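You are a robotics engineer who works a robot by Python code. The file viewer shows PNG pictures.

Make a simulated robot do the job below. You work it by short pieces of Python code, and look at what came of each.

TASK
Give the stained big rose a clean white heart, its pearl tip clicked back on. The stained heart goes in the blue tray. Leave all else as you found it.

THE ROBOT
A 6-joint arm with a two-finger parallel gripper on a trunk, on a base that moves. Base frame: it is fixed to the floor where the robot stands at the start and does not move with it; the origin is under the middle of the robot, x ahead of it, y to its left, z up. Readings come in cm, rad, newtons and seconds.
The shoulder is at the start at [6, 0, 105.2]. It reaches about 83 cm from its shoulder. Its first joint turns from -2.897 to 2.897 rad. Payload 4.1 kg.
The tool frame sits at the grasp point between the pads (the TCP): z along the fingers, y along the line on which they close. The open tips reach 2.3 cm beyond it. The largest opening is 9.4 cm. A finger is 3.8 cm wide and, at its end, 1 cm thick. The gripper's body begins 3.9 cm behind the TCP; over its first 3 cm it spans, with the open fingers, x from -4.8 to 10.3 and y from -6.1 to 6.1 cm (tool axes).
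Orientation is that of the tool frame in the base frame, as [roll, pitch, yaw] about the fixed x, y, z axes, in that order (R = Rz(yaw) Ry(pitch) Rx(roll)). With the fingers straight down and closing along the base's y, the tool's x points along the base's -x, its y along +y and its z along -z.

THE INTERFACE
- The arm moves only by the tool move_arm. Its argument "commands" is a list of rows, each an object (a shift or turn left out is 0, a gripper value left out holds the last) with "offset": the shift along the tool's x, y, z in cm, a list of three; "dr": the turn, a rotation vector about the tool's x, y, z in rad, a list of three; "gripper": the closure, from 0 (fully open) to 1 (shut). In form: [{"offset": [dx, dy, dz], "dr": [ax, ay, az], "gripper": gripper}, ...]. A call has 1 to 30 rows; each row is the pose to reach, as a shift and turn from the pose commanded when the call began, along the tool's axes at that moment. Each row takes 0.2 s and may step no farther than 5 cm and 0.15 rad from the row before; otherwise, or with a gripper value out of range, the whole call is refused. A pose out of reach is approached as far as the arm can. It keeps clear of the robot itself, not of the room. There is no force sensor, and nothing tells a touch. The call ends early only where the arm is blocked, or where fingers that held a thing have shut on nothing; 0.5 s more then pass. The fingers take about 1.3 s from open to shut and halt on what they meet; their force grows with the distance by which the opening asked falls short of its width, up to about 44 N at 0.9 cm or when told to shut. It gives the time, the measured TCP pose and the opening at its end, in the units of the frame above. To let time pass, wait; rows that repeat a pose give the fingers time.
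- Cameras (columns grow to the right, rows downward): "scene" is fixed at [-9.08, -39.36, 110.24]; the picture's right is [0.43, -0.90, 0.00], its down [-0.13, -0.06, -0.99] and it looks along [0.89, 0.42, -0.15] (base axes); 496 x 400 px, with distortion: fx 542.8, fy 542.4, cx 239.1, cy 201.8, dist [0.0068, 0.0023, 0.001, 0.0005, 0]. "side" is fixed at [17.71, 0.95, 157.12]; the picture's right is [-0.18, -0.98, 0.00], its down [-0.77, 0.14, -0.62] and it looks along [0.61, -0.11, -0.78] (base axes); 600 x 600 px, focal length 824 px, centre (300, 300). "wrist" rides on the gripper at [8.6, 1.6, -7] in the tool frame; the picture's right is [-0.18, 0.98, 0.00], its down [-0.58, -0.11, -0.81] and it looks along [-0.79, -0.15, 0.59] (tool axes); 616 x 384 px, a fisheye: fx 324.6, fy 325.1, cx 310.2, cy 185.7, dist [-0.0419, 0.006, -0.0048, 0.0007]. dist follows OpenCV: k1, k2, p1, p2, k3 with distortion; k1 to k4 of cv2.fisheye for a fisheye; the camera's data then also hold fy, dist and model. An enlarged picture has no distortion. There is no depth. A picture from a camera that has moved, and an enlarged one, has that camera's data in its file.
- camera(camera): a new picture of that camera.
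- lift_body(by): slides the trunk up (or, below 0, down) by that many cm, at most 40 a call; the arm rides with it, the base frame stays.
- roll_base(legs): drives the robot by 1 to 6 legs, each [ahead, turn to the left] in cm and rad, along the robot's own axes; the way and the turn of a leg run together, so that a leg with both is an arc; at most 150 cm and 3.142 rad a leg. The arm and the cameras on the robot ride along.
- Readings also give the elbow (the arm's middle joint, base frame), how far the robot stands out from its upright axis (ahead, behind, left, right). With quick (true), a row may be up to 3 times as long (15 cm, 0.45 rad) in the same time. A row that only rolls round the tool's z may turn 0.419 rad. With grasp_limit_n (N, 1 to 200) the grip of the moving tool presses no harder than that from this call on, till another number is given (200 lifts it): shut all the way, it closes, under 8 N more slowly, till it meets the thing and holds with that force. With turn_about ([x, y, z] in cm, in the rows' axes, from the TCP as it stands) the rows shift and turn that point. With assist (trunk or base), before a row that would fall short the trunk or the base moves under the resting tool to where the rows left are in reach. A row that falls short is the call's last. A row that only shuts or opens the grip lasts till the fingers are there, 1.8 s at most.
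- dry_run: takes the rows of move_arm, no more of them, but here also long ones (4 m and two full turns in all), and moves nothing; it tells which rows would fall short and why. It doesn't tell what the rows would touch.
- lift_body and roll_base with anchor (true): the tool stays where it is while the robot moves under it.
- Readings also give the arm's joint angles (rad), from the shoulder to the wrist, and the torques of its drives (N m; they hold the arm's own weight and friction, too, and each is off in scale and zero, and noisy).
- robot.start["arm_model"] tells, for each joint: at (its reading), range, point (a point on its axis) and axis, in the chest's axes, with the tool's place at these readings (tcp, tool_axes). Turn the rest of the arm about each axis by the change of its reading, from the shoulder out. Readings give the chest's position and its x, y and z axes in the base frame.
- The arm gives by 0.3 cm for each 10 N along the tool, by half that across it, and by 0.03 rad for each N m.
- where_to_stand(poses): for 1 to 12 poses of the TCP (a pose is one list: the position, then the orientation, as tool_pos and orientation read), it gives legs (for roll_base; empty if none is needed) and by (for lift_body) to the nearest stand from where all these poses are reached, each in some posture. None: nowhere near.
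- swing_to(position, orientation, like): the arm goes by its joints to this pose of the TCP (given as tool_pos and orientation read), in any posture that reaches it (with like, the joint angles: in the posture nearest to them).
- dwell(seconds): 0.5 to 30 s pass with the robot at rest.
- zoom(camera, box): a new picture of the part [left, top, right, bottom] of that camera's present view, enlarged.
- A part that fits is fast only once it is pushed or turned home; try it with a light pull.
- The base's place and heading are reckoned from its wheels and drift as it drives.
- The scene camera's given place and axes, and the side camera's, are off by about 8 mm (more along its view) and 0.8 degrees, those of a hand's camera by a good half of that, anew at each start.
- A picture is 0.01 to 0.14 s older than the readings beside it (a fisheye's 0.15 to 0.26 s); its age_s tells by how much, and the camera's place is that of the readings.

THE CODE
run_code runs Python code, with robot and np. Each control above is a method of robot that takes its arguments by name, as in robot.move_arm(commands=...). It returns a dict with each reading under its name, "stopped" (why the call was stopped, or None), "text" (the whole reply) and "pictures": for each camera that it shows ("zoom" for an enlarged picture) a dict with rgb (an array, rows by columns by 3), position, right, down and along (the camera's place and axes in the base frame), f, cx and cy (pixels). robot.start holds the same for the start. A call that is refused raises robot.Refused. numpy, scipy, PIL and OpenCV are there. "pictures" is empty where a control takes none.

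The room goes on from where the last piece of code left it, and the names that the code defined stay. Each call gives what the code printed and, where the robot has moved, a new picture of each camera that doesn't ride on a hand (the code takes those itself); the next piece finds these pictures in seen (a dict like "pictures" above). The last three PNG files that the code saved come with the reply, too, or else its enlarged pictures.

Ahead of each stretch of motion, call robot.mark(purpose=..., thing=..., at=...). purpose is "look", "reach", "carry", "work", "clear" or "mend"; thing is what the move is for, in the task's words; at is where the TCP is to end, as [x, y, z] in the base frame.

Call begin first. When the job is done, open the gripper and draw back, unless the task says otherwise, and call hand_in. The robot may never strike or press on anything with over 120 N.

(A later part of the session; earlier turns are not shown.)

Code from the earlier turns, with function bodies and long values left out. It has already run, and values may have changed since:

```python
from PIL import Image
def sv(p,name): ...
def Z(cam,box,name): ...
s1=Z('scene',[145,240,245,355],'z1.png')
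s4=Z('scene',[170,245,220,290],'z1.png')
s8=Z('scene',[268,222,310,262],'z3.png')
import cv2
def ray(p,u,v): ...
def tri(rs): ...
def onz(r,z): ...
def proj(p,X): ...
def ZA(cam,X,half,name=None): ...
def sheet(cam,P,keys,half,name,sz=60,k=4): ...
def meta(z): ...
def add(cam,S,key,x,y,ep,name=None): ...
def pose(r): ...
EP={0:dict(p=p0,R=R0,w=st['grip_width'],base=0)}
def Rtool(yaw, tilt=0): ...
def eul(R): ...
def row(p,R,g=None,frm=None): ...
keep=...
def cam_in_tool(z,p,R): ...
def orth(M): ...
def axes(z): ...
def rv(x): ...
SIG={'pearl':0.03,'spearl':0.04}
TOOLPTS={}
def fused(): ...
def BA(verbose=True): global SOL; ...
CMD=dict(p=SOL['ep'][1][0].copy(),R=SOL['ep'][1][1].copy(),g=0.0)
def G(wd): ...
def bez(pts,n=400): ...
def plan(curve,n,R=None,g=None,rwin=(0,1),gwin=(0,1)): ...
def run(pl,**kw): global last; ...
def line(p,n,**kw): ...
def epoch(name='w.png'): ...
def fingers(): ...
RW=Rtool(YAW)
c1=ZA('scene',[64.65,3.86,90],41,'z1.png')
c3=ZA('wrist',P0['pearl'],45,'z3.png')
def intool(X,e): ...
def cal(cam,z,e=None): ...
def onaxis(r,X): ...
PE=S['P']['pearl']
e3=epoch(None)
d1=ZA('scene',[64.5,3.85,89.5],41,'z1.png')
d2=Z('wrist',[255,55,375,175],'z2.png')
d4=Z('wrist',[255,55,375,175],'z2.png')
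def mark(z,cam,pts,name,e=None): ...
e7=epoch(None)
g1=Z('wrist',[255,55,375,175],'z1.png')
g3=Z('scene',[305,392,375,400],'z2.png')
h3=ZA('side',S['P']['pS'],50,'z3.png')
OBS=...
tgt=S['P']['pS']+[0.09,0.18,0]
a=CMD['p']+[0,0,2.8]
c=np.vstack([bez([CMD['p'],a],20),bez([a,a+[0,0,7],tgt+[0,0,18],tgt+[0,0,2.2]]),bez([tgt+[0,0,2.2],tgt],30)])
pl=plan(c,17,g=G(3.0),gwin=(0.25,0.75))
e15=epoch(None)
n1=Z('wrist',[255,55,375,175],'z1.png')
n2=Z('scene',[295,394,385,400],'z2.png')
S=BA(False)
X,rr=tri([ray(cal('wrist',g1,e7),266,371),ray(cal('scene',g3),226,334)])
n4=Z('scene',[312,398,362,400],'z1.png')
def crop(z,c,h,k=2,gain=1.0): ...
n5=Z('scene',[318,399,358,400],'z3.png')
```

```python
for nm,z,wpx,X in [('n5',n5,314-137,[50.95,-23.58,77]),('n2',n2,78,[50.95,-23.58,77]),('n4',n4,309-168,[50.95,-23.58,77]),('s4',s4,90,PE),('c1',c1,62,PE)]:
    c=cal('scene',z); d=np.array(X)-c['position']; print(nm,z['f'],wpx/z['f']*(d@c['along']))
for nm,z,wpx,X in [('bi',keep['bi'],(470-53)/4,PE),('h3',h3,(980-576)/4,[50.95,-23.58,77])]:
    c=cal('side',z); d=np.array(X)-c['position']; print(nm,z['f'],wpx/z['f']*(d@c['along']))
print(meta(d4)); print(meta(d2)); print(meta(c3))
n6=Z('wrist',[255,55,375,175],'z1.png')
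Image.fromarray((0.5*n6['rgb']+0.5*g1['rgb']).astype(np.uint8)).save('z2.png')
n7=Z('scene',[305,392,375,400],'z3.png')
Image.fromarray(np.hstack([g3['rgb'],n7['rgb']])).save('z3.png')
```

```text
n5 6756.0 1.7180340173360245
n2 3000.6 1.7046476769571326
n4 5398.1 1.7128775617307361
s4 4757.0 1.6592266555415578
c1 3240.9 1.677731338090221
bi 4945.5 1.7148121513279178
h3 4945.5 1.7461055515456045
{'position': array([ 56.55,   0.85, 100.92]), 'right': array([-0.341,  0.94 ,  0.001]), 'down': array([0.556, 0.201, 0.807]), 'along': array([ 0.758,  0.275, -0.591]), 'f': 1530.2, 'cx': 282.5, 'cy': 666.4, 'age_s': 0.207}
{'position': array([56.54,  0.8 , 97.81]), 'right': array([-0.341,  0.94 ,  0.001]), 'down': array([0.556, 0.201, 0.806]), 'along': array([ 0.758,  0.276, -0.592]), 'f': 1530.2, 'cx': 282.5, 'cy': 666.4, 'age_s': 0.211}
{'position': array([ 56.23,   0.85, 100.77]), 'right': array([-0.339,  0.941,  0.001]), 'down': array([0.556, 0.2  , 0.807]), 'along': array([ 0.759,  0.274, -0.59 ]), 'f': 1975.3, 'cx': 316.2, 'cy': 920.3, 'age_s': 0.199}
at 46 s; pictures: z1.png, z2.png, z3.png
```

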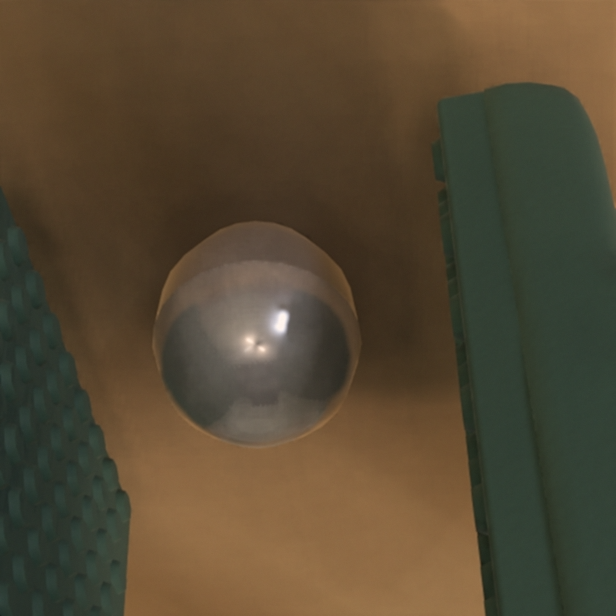

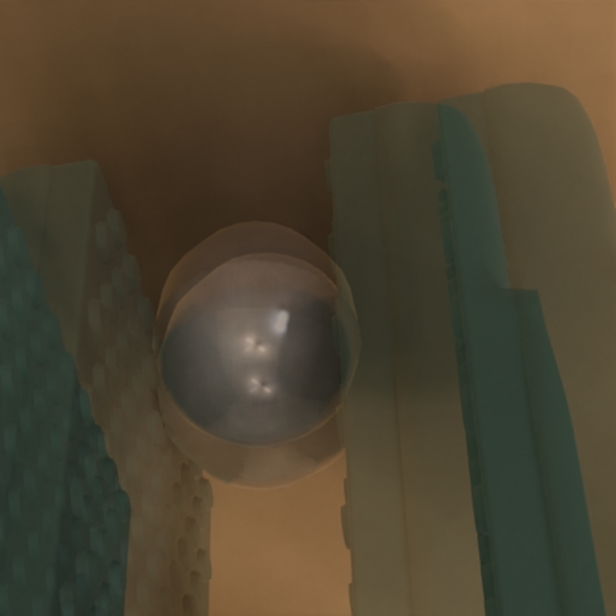

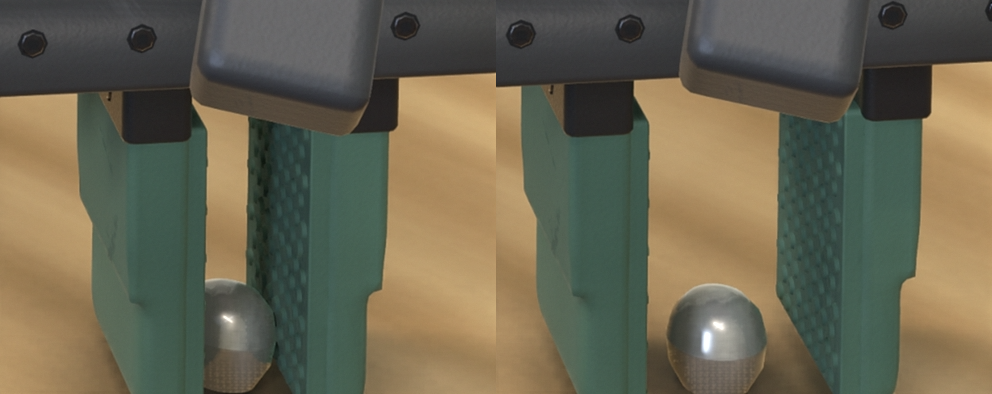

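```python
tgt=CMD['p']+RW@np.array([0.27,0.0,0.03])
run([(tgt,RW,G(2.6)),(tgt,RW,1.0)],grasp_limit_n=35)
e16=epoch(None)
o1=Z('wrist',[255,55,375,175],'z1.png')
o2=Z('scene',[305,392,375,400],'z2.png')
```

```text
t 46.8 stopped None pos [ 50.79 -23.69  78.84] err [-0.122 -0.136 -0.06 ] rot err [-0.001 -0.001  0.004] w 1.57 
  tq [-1.35, -13.43, -0.04, -1.52, -0.03, 0.59, -0.03] q [0.733, 0.663, 0.0, 2.173, 0.002, 0.304, -1.272] trunk [-48.2, 10.8]
at 47 s; pictures: scene, side, z1.png, z2.png
```

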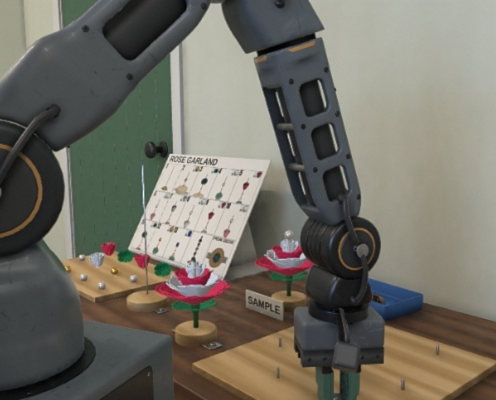

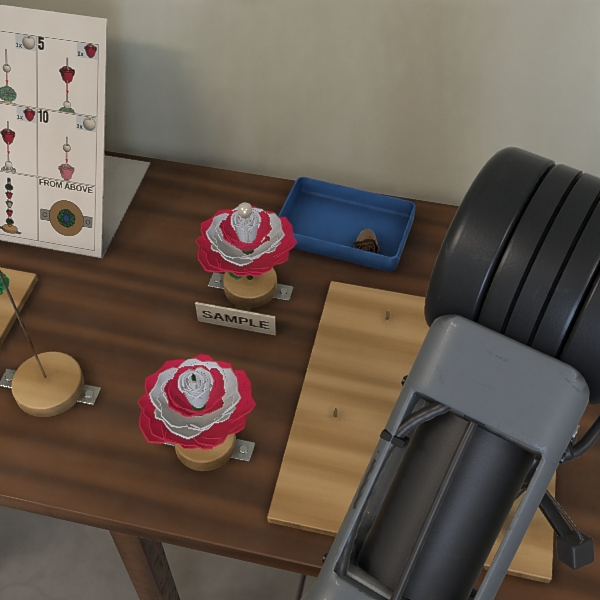

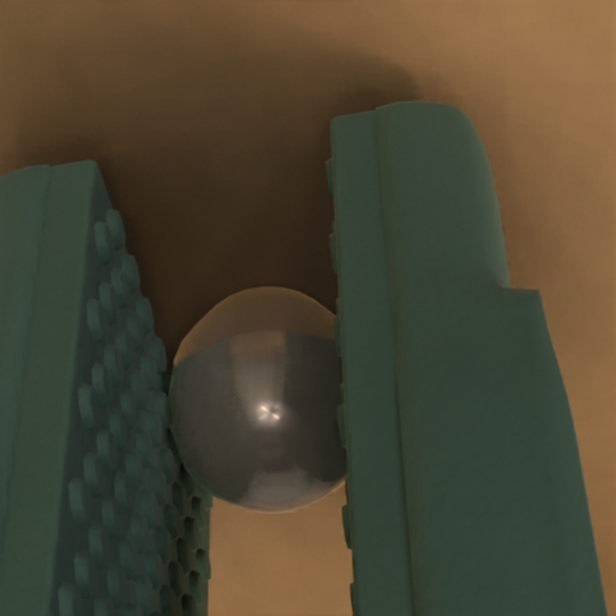

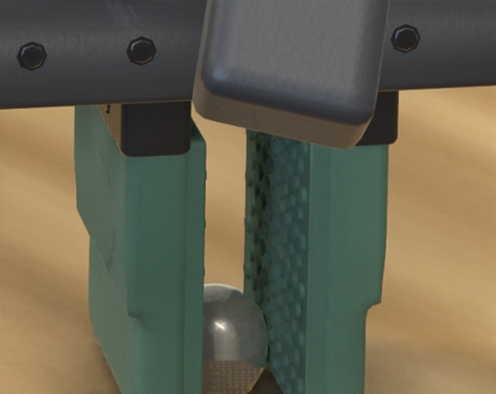

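```python
ST=S['P']['stem'].copy(); print(ST)
tgt=ST+[0.04,-0.08,3.6]+0.27*RW[:,0]
a=CMD['p']+[0,0,2]
c=np.vstack([bez([CMD['p'],a],20),bez([a,a+[0,0,17],tgt+[0,0,8],tgt+[0,0,0.6]]),bez([tgt+[0,0,0.6],tgt],10)])
pl=plan(c,17)
print(np.array([q[0] for q in pl]))
robot.mark(purpose='carry',thing='pearl tip (back onto the stem)',at=[tgt[0],tgt[1],90.75])
run(pl)
e17=epoch(None)
q1=Z('wrist',[255,55,375,175],'z1.png')
q2=ZA('scene',[64.5,3.85,89.5],41,'z2.png')
q3=Z('scene',[170,230,220,275],'z3.png')
```

```text
[64.662  3.936 88.845]
[[ 50.912 -23.554  79.328]
 [ 50.912 -23.554  80.543]
 [ 50.95  -23.477  82.436]
 [ 51.179 -23.017  84.851]
 [ 51.719 -21.931  87.526]
 [ 52.621 -20.116  90.136]
 [ 53.841 -17.661  92.42 ]
 [ 55.286 -14.756  94.253]
 [ 56.857 -11.595  95.608]
 [ 58.47   -8.351  96.492]
 [ 60.048  -5.176  96.921]
 [ 61.521  -2.213  96.902]
 [ 62.813   0.385  96.423]
 [ 63.82    2.411  95.451]
 [ 64.376   3.529  94.058]
 [ 64.47    3.719  92.873]
 [ 64.47    3.719  92.445]]
t 50.5 stopped None pos [64.17  3.71 92.52] err [-0.3   -0.009  0.075] rot err [0.001 0.002 0.005] w 1.56 
  tq [-0.42, -13.14, 0.09, -5.57, -0.05, 0.06, -0.01] q [-0.086, 0.38, 0.0, 2.026, 0.002, 0.735, -0.454] trunk [-48.2, 10.8]
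at 51 s; pictures: scene, side, z1.png, z2.png, z3.png
```

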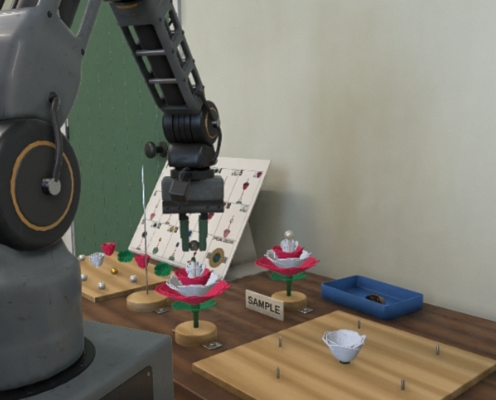

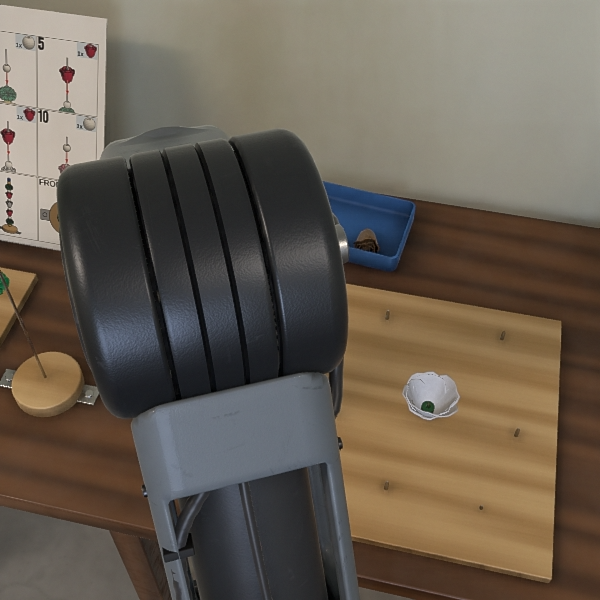

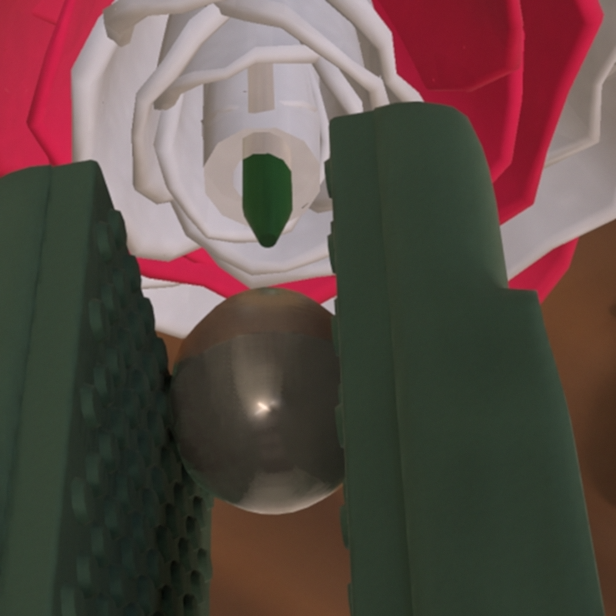

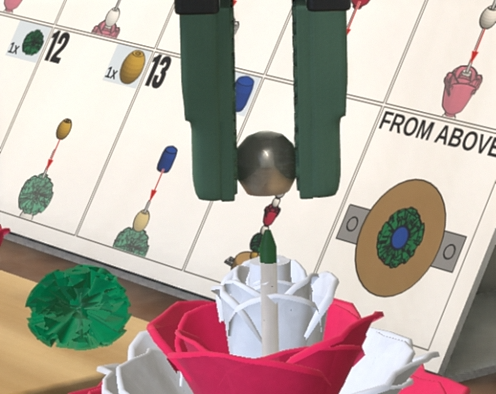

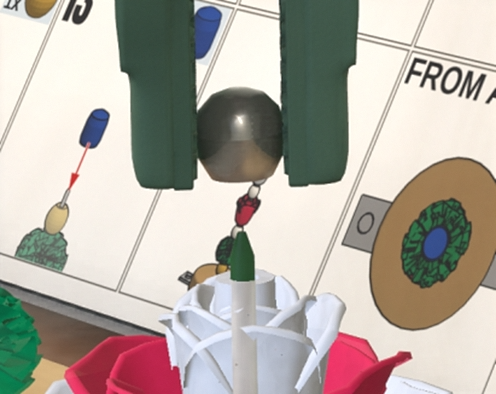

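```python
TOOLPTS['hp2']=[-0.3,0,1.8]; SIG['hp2']=0.03
OBS+=[('wrist',meta(q1),'stem',267,240,e17),('scene',meta(q2),'F++',235,201,e17),('scene',meta(q2),'F+-',299,198.5,e17),('wrist',meta(q1),'hp2',273,401.5,e17),('scene',meta(q2),'hp2',266.5,163,e17)]
S=BA()
print('stem in tool',intool(S['P']['stem'],e17),'then',intool(S['P']['stem'],e3),S['ep'][e17][0],CMD['p'])
for e in EP:
    if 'cmd' in EP[e]: print(e,S['ep'][e][0]-EP[e]['cmd'][0])
```

```text
cost 159.5 n 147
  res wrist F-- 0 0.027 -0.026
  res wrist pearl 3 0.03 -0.018
  res scene hp 4 -0.025 0.025
  res scene F+- 5 -0.004 -0.035
  res scene F++ 6 0.032 -0.019
  res scene F++ 17 -0.02 -0.034
scene [-0.169 -0.647  0.134  0.011  0.004  0.008] side [ 0.435  0.669 -0.143 -0.    -0.004 -0.003]
mount [ 8.339  1.657 -7.471] [-0.011  0.004  0.004] [0.024 0.018 0.038] base [-0.002  0.155 -0.001] fin [-0.037  0.084  0.004]
btop [64.578  3.889 88.035] [0.035 0.025 0.039]
heart [ 55.029 -14.386  80.69 ] [0.032 0.02  0.04 ]
hp [0.019 0.014 1.793] [0.055 0.017 0.043]
hp2 [-0.369 -0.004  1.85 ] [0.067 0.023 0.054]
pA [ 77.087 -20.083  77.763] [0.055 0.032 0.043]
pB [ 64.707 -10.912  77.764] [0.036 0.023 0.041]
pC [ 71.56  -32.952  77.763] [0.054 0.034 0.044]
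pD [ 58.619 -30.109  77.763] [0.038 0.025 0.042]
pS [ 51.04  -23.596  76.781] [0.032 0.022 0.042]
pearl [64.556  3.883 88.976] [0.038 0.026 0.046]
spearl [86.145 -4.303 88.965] [0.101 0.048 0.065]
stem [64.598  3.904 88.858] [0.028 0.02  0.039]
wt [-0.047 -0.003  1.134] [0.047 0.015 0.041]
stem in tool [-0.196  0.005  3.684] then [0.001 0.065 1.893] [64.438  3.795 92.542] [64.47   3.719 92.445]
2 [-0.194  0.067 -0.064]
3 [-0.087  0.046 -0.009]
4 [-0.032  0.016  0.044]
5 [-0.086 -0.212 -0.145]
6 [-0.052 -0.093 -0.067]
7 [ 0.097 -0.055 -0.034]
8 [-0.115 -0.107 -0.068]
9 [-0.052 -0.12  -0.032]
10 [-0.086 -0.063 -0.067]
11 [-0.194 -0.238 -0.058]
12 [-0.142 -0.151  0.018]
13 [-0.083  0.131  0.045]
14 [-0.025  0.018  0.091]
15 [ 0.05  -0.039 -0.113]
16 [-0.116 -0.128 -0.111]
17 [-0.032  0.076  0.097]
at 51 s; pictures: none, as the robot has not moved
```

```python
run(line(CMD['p']+RW@np.array([0.16,-0.01,0.7]),3))
e18=epoch(None)
r1_=Z('wrist',[255,55,375,175],'z1.png')
r2_=ZA('scene',[64.5,3.85,89.5],41,'z2.png')
def track(a,b,c,h,sr=90):
    A=cv2.cvtColor(a['rgb'],cv2.COLOR_RGB2GRAY);B=cv2.cvtColor(b['rgb'],cv2.COLOR_RGB2GRAY)
    T=A[c[1]-h:c[1]+h+1,c[0]-h:c[0]+h+1]; M=cv2.matchTemplate(B,T,cv2.TM_CCOEFF_NORMED)
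    m=np.full_like(M,-1); y0=max(0,c[1]-h-sr);x0=max(0,c[0]-h-sr); m[y0:c[1]-h+sr,x0:c[0]-h+sr]=M[y0:c[1]-h+sr,x0:c[0]-h+sr]
    y,x=np.unravel_index(m.argmax(),m.shape); return int(x+h),int(y+h),float(m.max())
print(track(q1,r1_,(262,140),35),track(q2,r2_,(226,192),14),track(q2,r2_,(266,158),22))
```

```text
t 51.4 stopped None pos [64.17  3.52 91.54] err [-0.167 -0.108 -0.205] rot err [-0.     0.001  0.005] w 1.56 
  tq [-0.4, -13.31, 0.1, -5.26, -0.06, 0.02, -0.04] q [-0.08, 0.396, 0.0, 2.035, 0.0, 0.709, -0.457] trunk [-48.2, 10.8]
(278, 213, 0.9825316667556763) (231, 223, 0.9803428053855896) (271, 189, 0.9331141114234924)
at 51 s; pictures: scene, side, z1.png, z2.png
```

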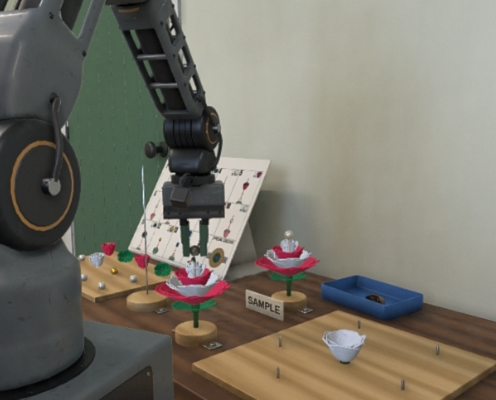

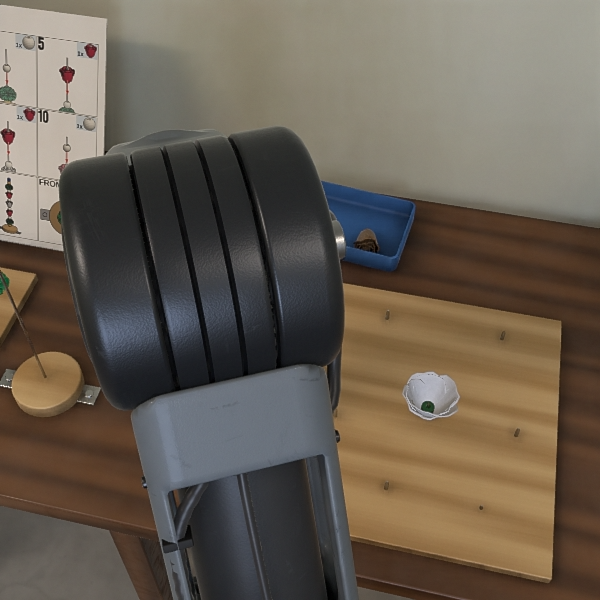

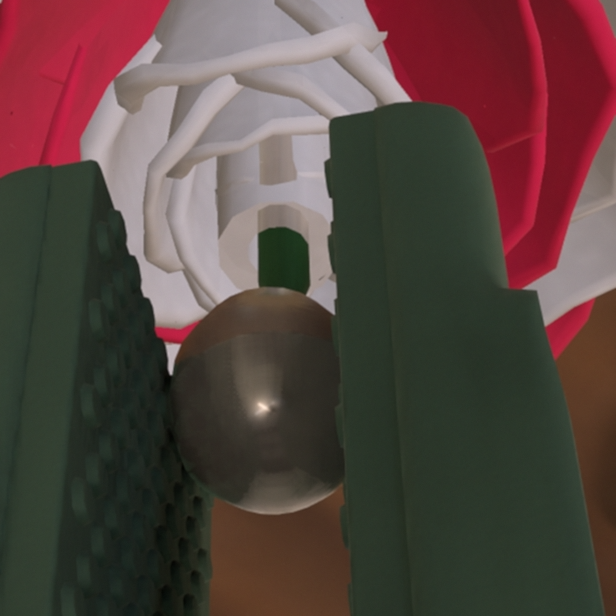

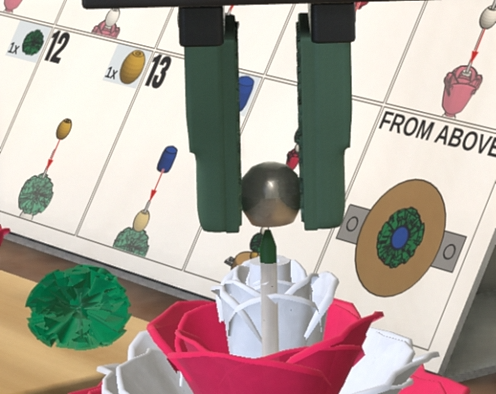

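```python
robot.mark(purpose='work',thing='pearl tip (press it home on the stem)',at=[CMD['p'][0],CMD['p'][1],90.7])
a=CMD['p']+RW@np.array([-0.02,0.07,0.12]); b=a+RW@np.array([-0.05,0.01,0])
pl=[(a,RW,None),(a-[0,0,0.2],RW,None)]+[(b-[0,0,dz],RW,None) for dz in (0.45,0.7,0.95,1.15,1.3,1.38)]
run(pl)
e19=epoch(None)
s1_=Z('wrist',[255,55,375,175],'z1.png')
s2_=ZA('scene',[64.5,3.85,89.5],41,'z2.png')
Image.fromarray(np.hstack([crop(d1,(268,240),60,4,1.3),crop(s2_,(268,240),60,4,1.3)])).save('z3.png')
```

```text
t 53.2 stopped None pos [64.31  3.67 90.59] err [-0.047 -0.063  0.345] rot err [ 0.002 -0.006  0.005] w 1.56 
  tq [-0.09, -8.76, 0.15, -2.51, -0.04, 0.19, -0.1] q [-0.084, 0.421, 0.0, 2.039, 0.002, 0.677, -0.456] trunk [-48.2, 10.8]
at 53 s; pictures: scene, side, z1.png, z2.png, z3.png
```

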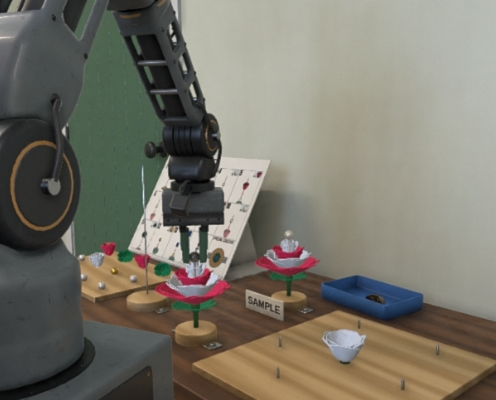

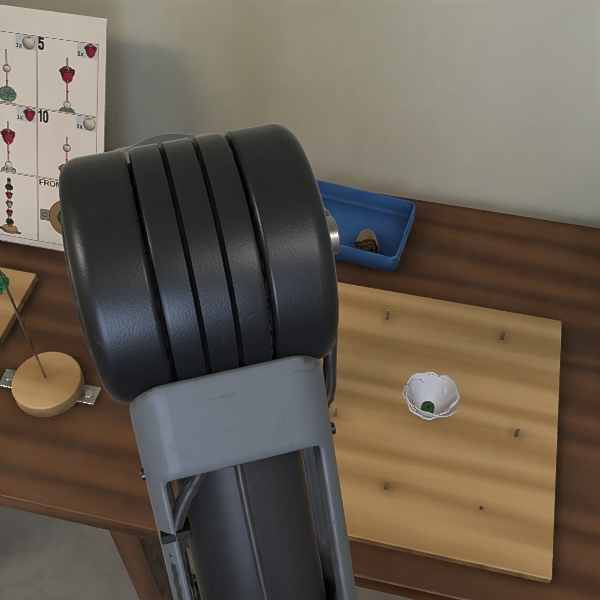

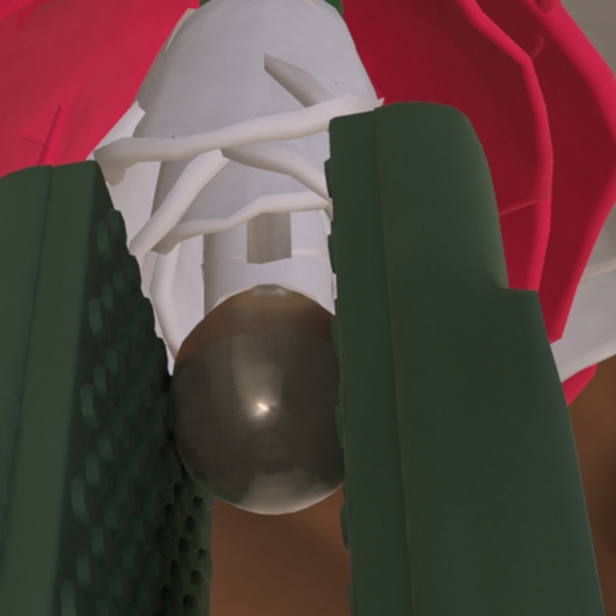

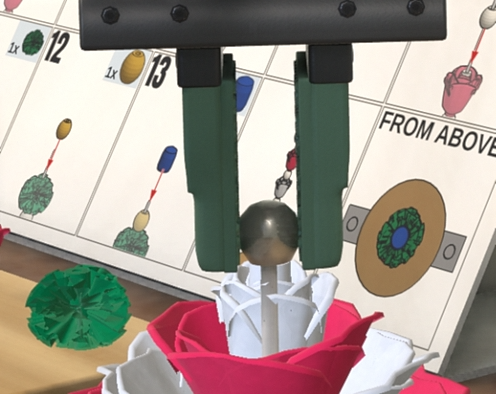

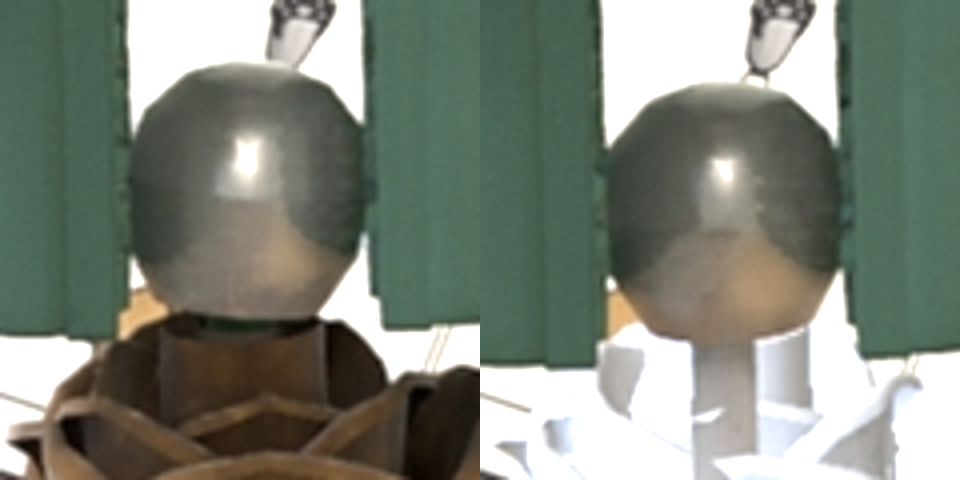

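```python
robot.mark(purpose='work',thing='pearl tip (light pull to check the click)',at=[CMD['p'][0],CMD['p'][1],91.2])
run(line(CMD['p']+[0,0,0.38],2))
run(line(CMD['p']+[0,0,0.55],5),grasp_limit_n=1.5)
t1_=Z('wrist',[255,55,375,175],'z1.png')
t2_=ZA('scene',[64.5,3.85,89.5],41,'z2.png')
Image.fromarray(np.hstack([crop(z,(268,240),60,3,1.3) for z in (d1,s2_,t2_)])).save('z3.png')
```

```text
t 53.8 stopped None pos [64.31  3.68 90.59] err [-0.047 -0.053 -0.035] rot err [ 0.001 -0.004  0.005] w 1.56 
  tq [-1.34, -13.39, 0.01, -4.17, -0.01, 0.78, 0.0] q [-0.084, 0.419, 0.0, 2.04, 0.0, 0.679, -0.454] trunk [-48.2, 10.8]
t 55.1 stopped None pos [64.24  3.71 91.1 ] err [-0.117 -0.023 -0.075] rot err [-0.001 -0.005  0.005] w 1.67 
  tq [-0.41, -14.74, 0.09, -6.08, -0.01, 0.15, -0.04] q [-0.086, 0.41, 0.0, 2.039, -0.003, 0.688, -0.449] trunk [-48.2, 10.8]
at 55 s; pictures: scene, side, z1.png, z2.png, z3.png
```

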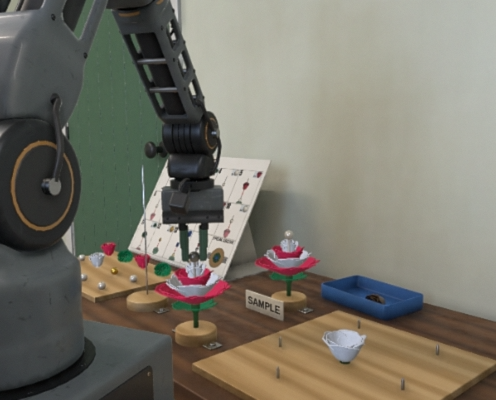

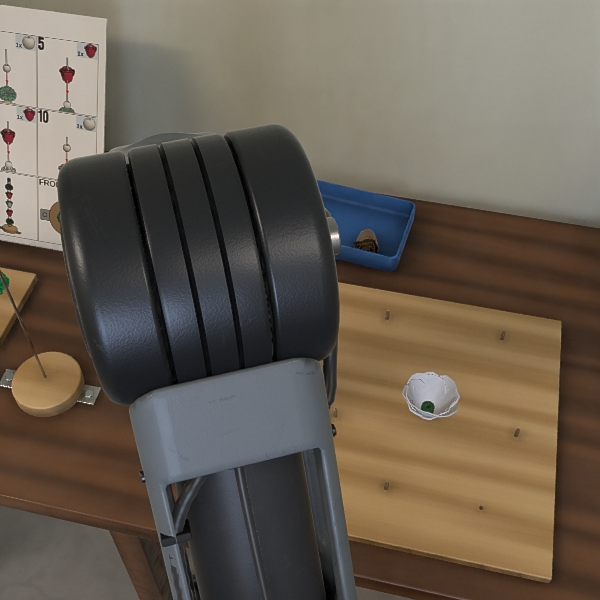

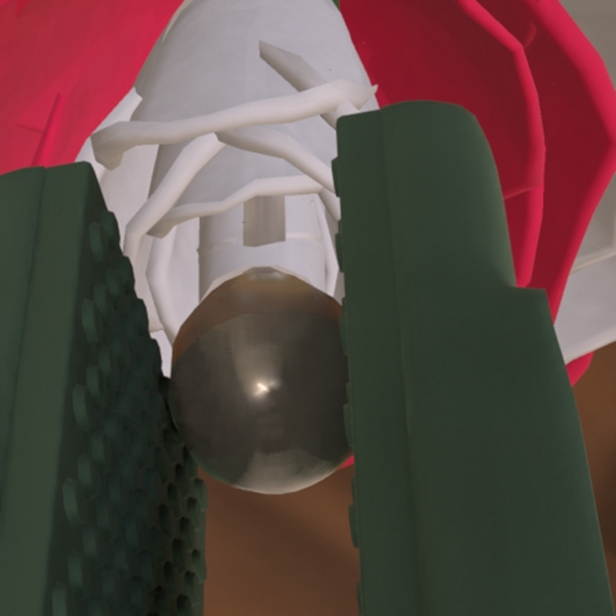

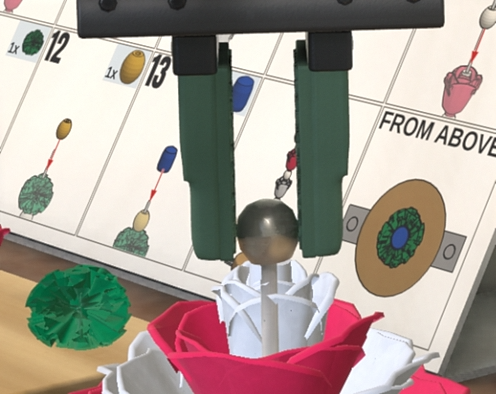

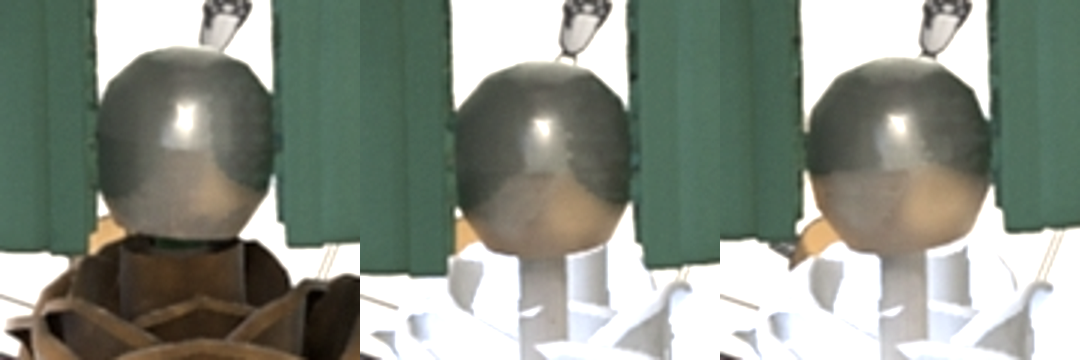

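```python
tgt=np.array([56,-6,106.])
robot.mark(purpose='clear',thing='big rose with its pearl tip',at=tgt.tolist())
a=CMD['p']+[0,0,2.5]
pl0=[(CMD['p'].copy(),RW,G(3.2))]; CMD['g']=G(3.2)
c=np.vstack([bez([CMD['p'],a],20),bez([a,a+[0,0,9],tgt])])
run(pl0+plan(c,10,g=0.0,gwin=(0.1,0.9)),grasp_limit_n=200)
u1=Z('scene',[145,240,245,355],'z1.png')
u2=Z('scene',[170,245,220,290],'z2.png')
Image.fromarray(np.hstack([s1['rgb'],u1['rgb']])).save('z1.png')
Image.fromarray(np.hstack([s4['rgb'],u2['rgb'],s8['rgb']])).save('z2.png')
u3=Z('scene',[240,220,450,400],'z3.png')
```

```text
t 58.0 stopped None pos [ 55.83  -6.16 106.05] err [-0.17 -0.16  0.05] rot err [0.002 0.004 0.005] w 9.35 
  tq [-1.27, -7.26, -0.11, -6.92, -0.19, 0.05, 0.06] q [0.197, -0.086, 0.0, 2.154, 0.002, 1.079, -0.735] trunk [-48.2, 10.8]
at 58 s; pictures: scene, side, z1.png, z2.png, z3.png
```

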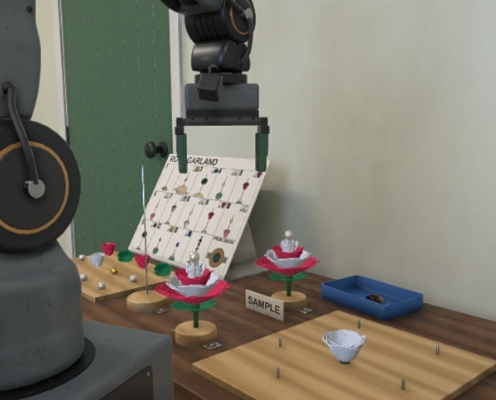

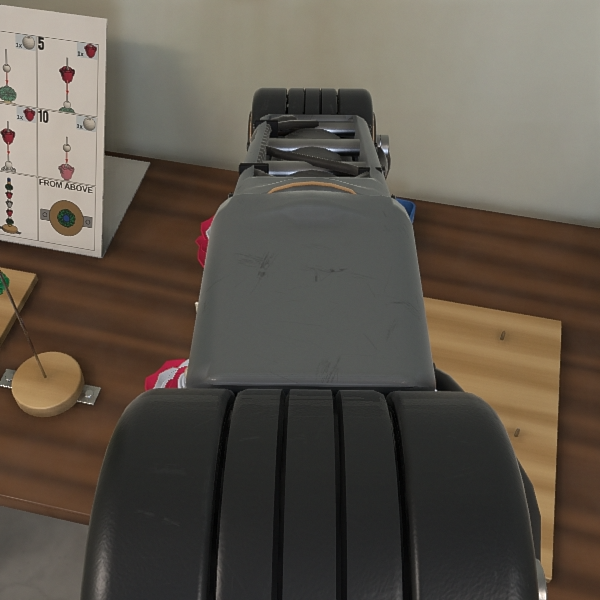

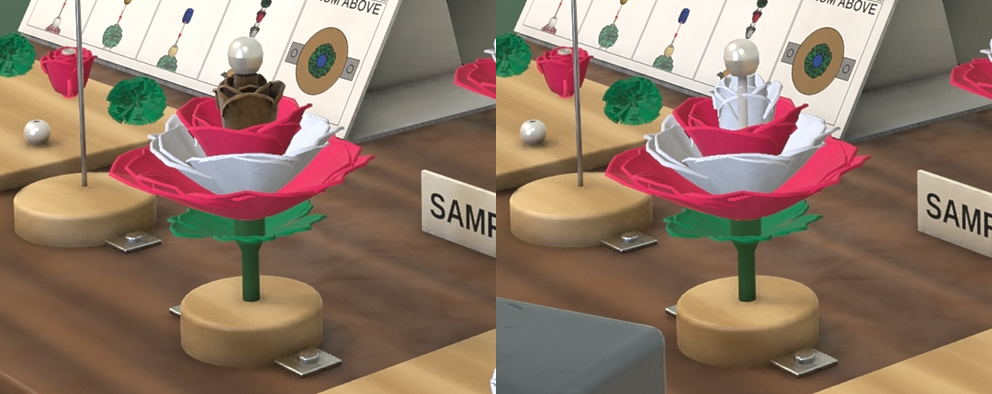

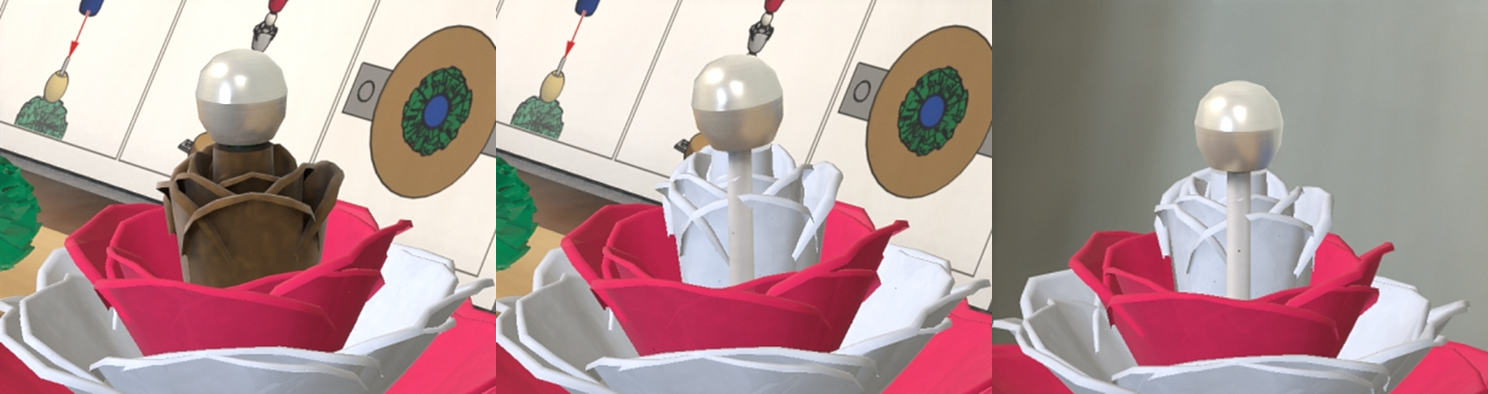

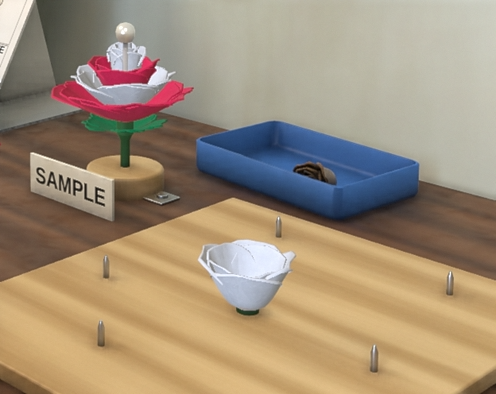

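Request:
hand_in()

```text
Handed in.
```

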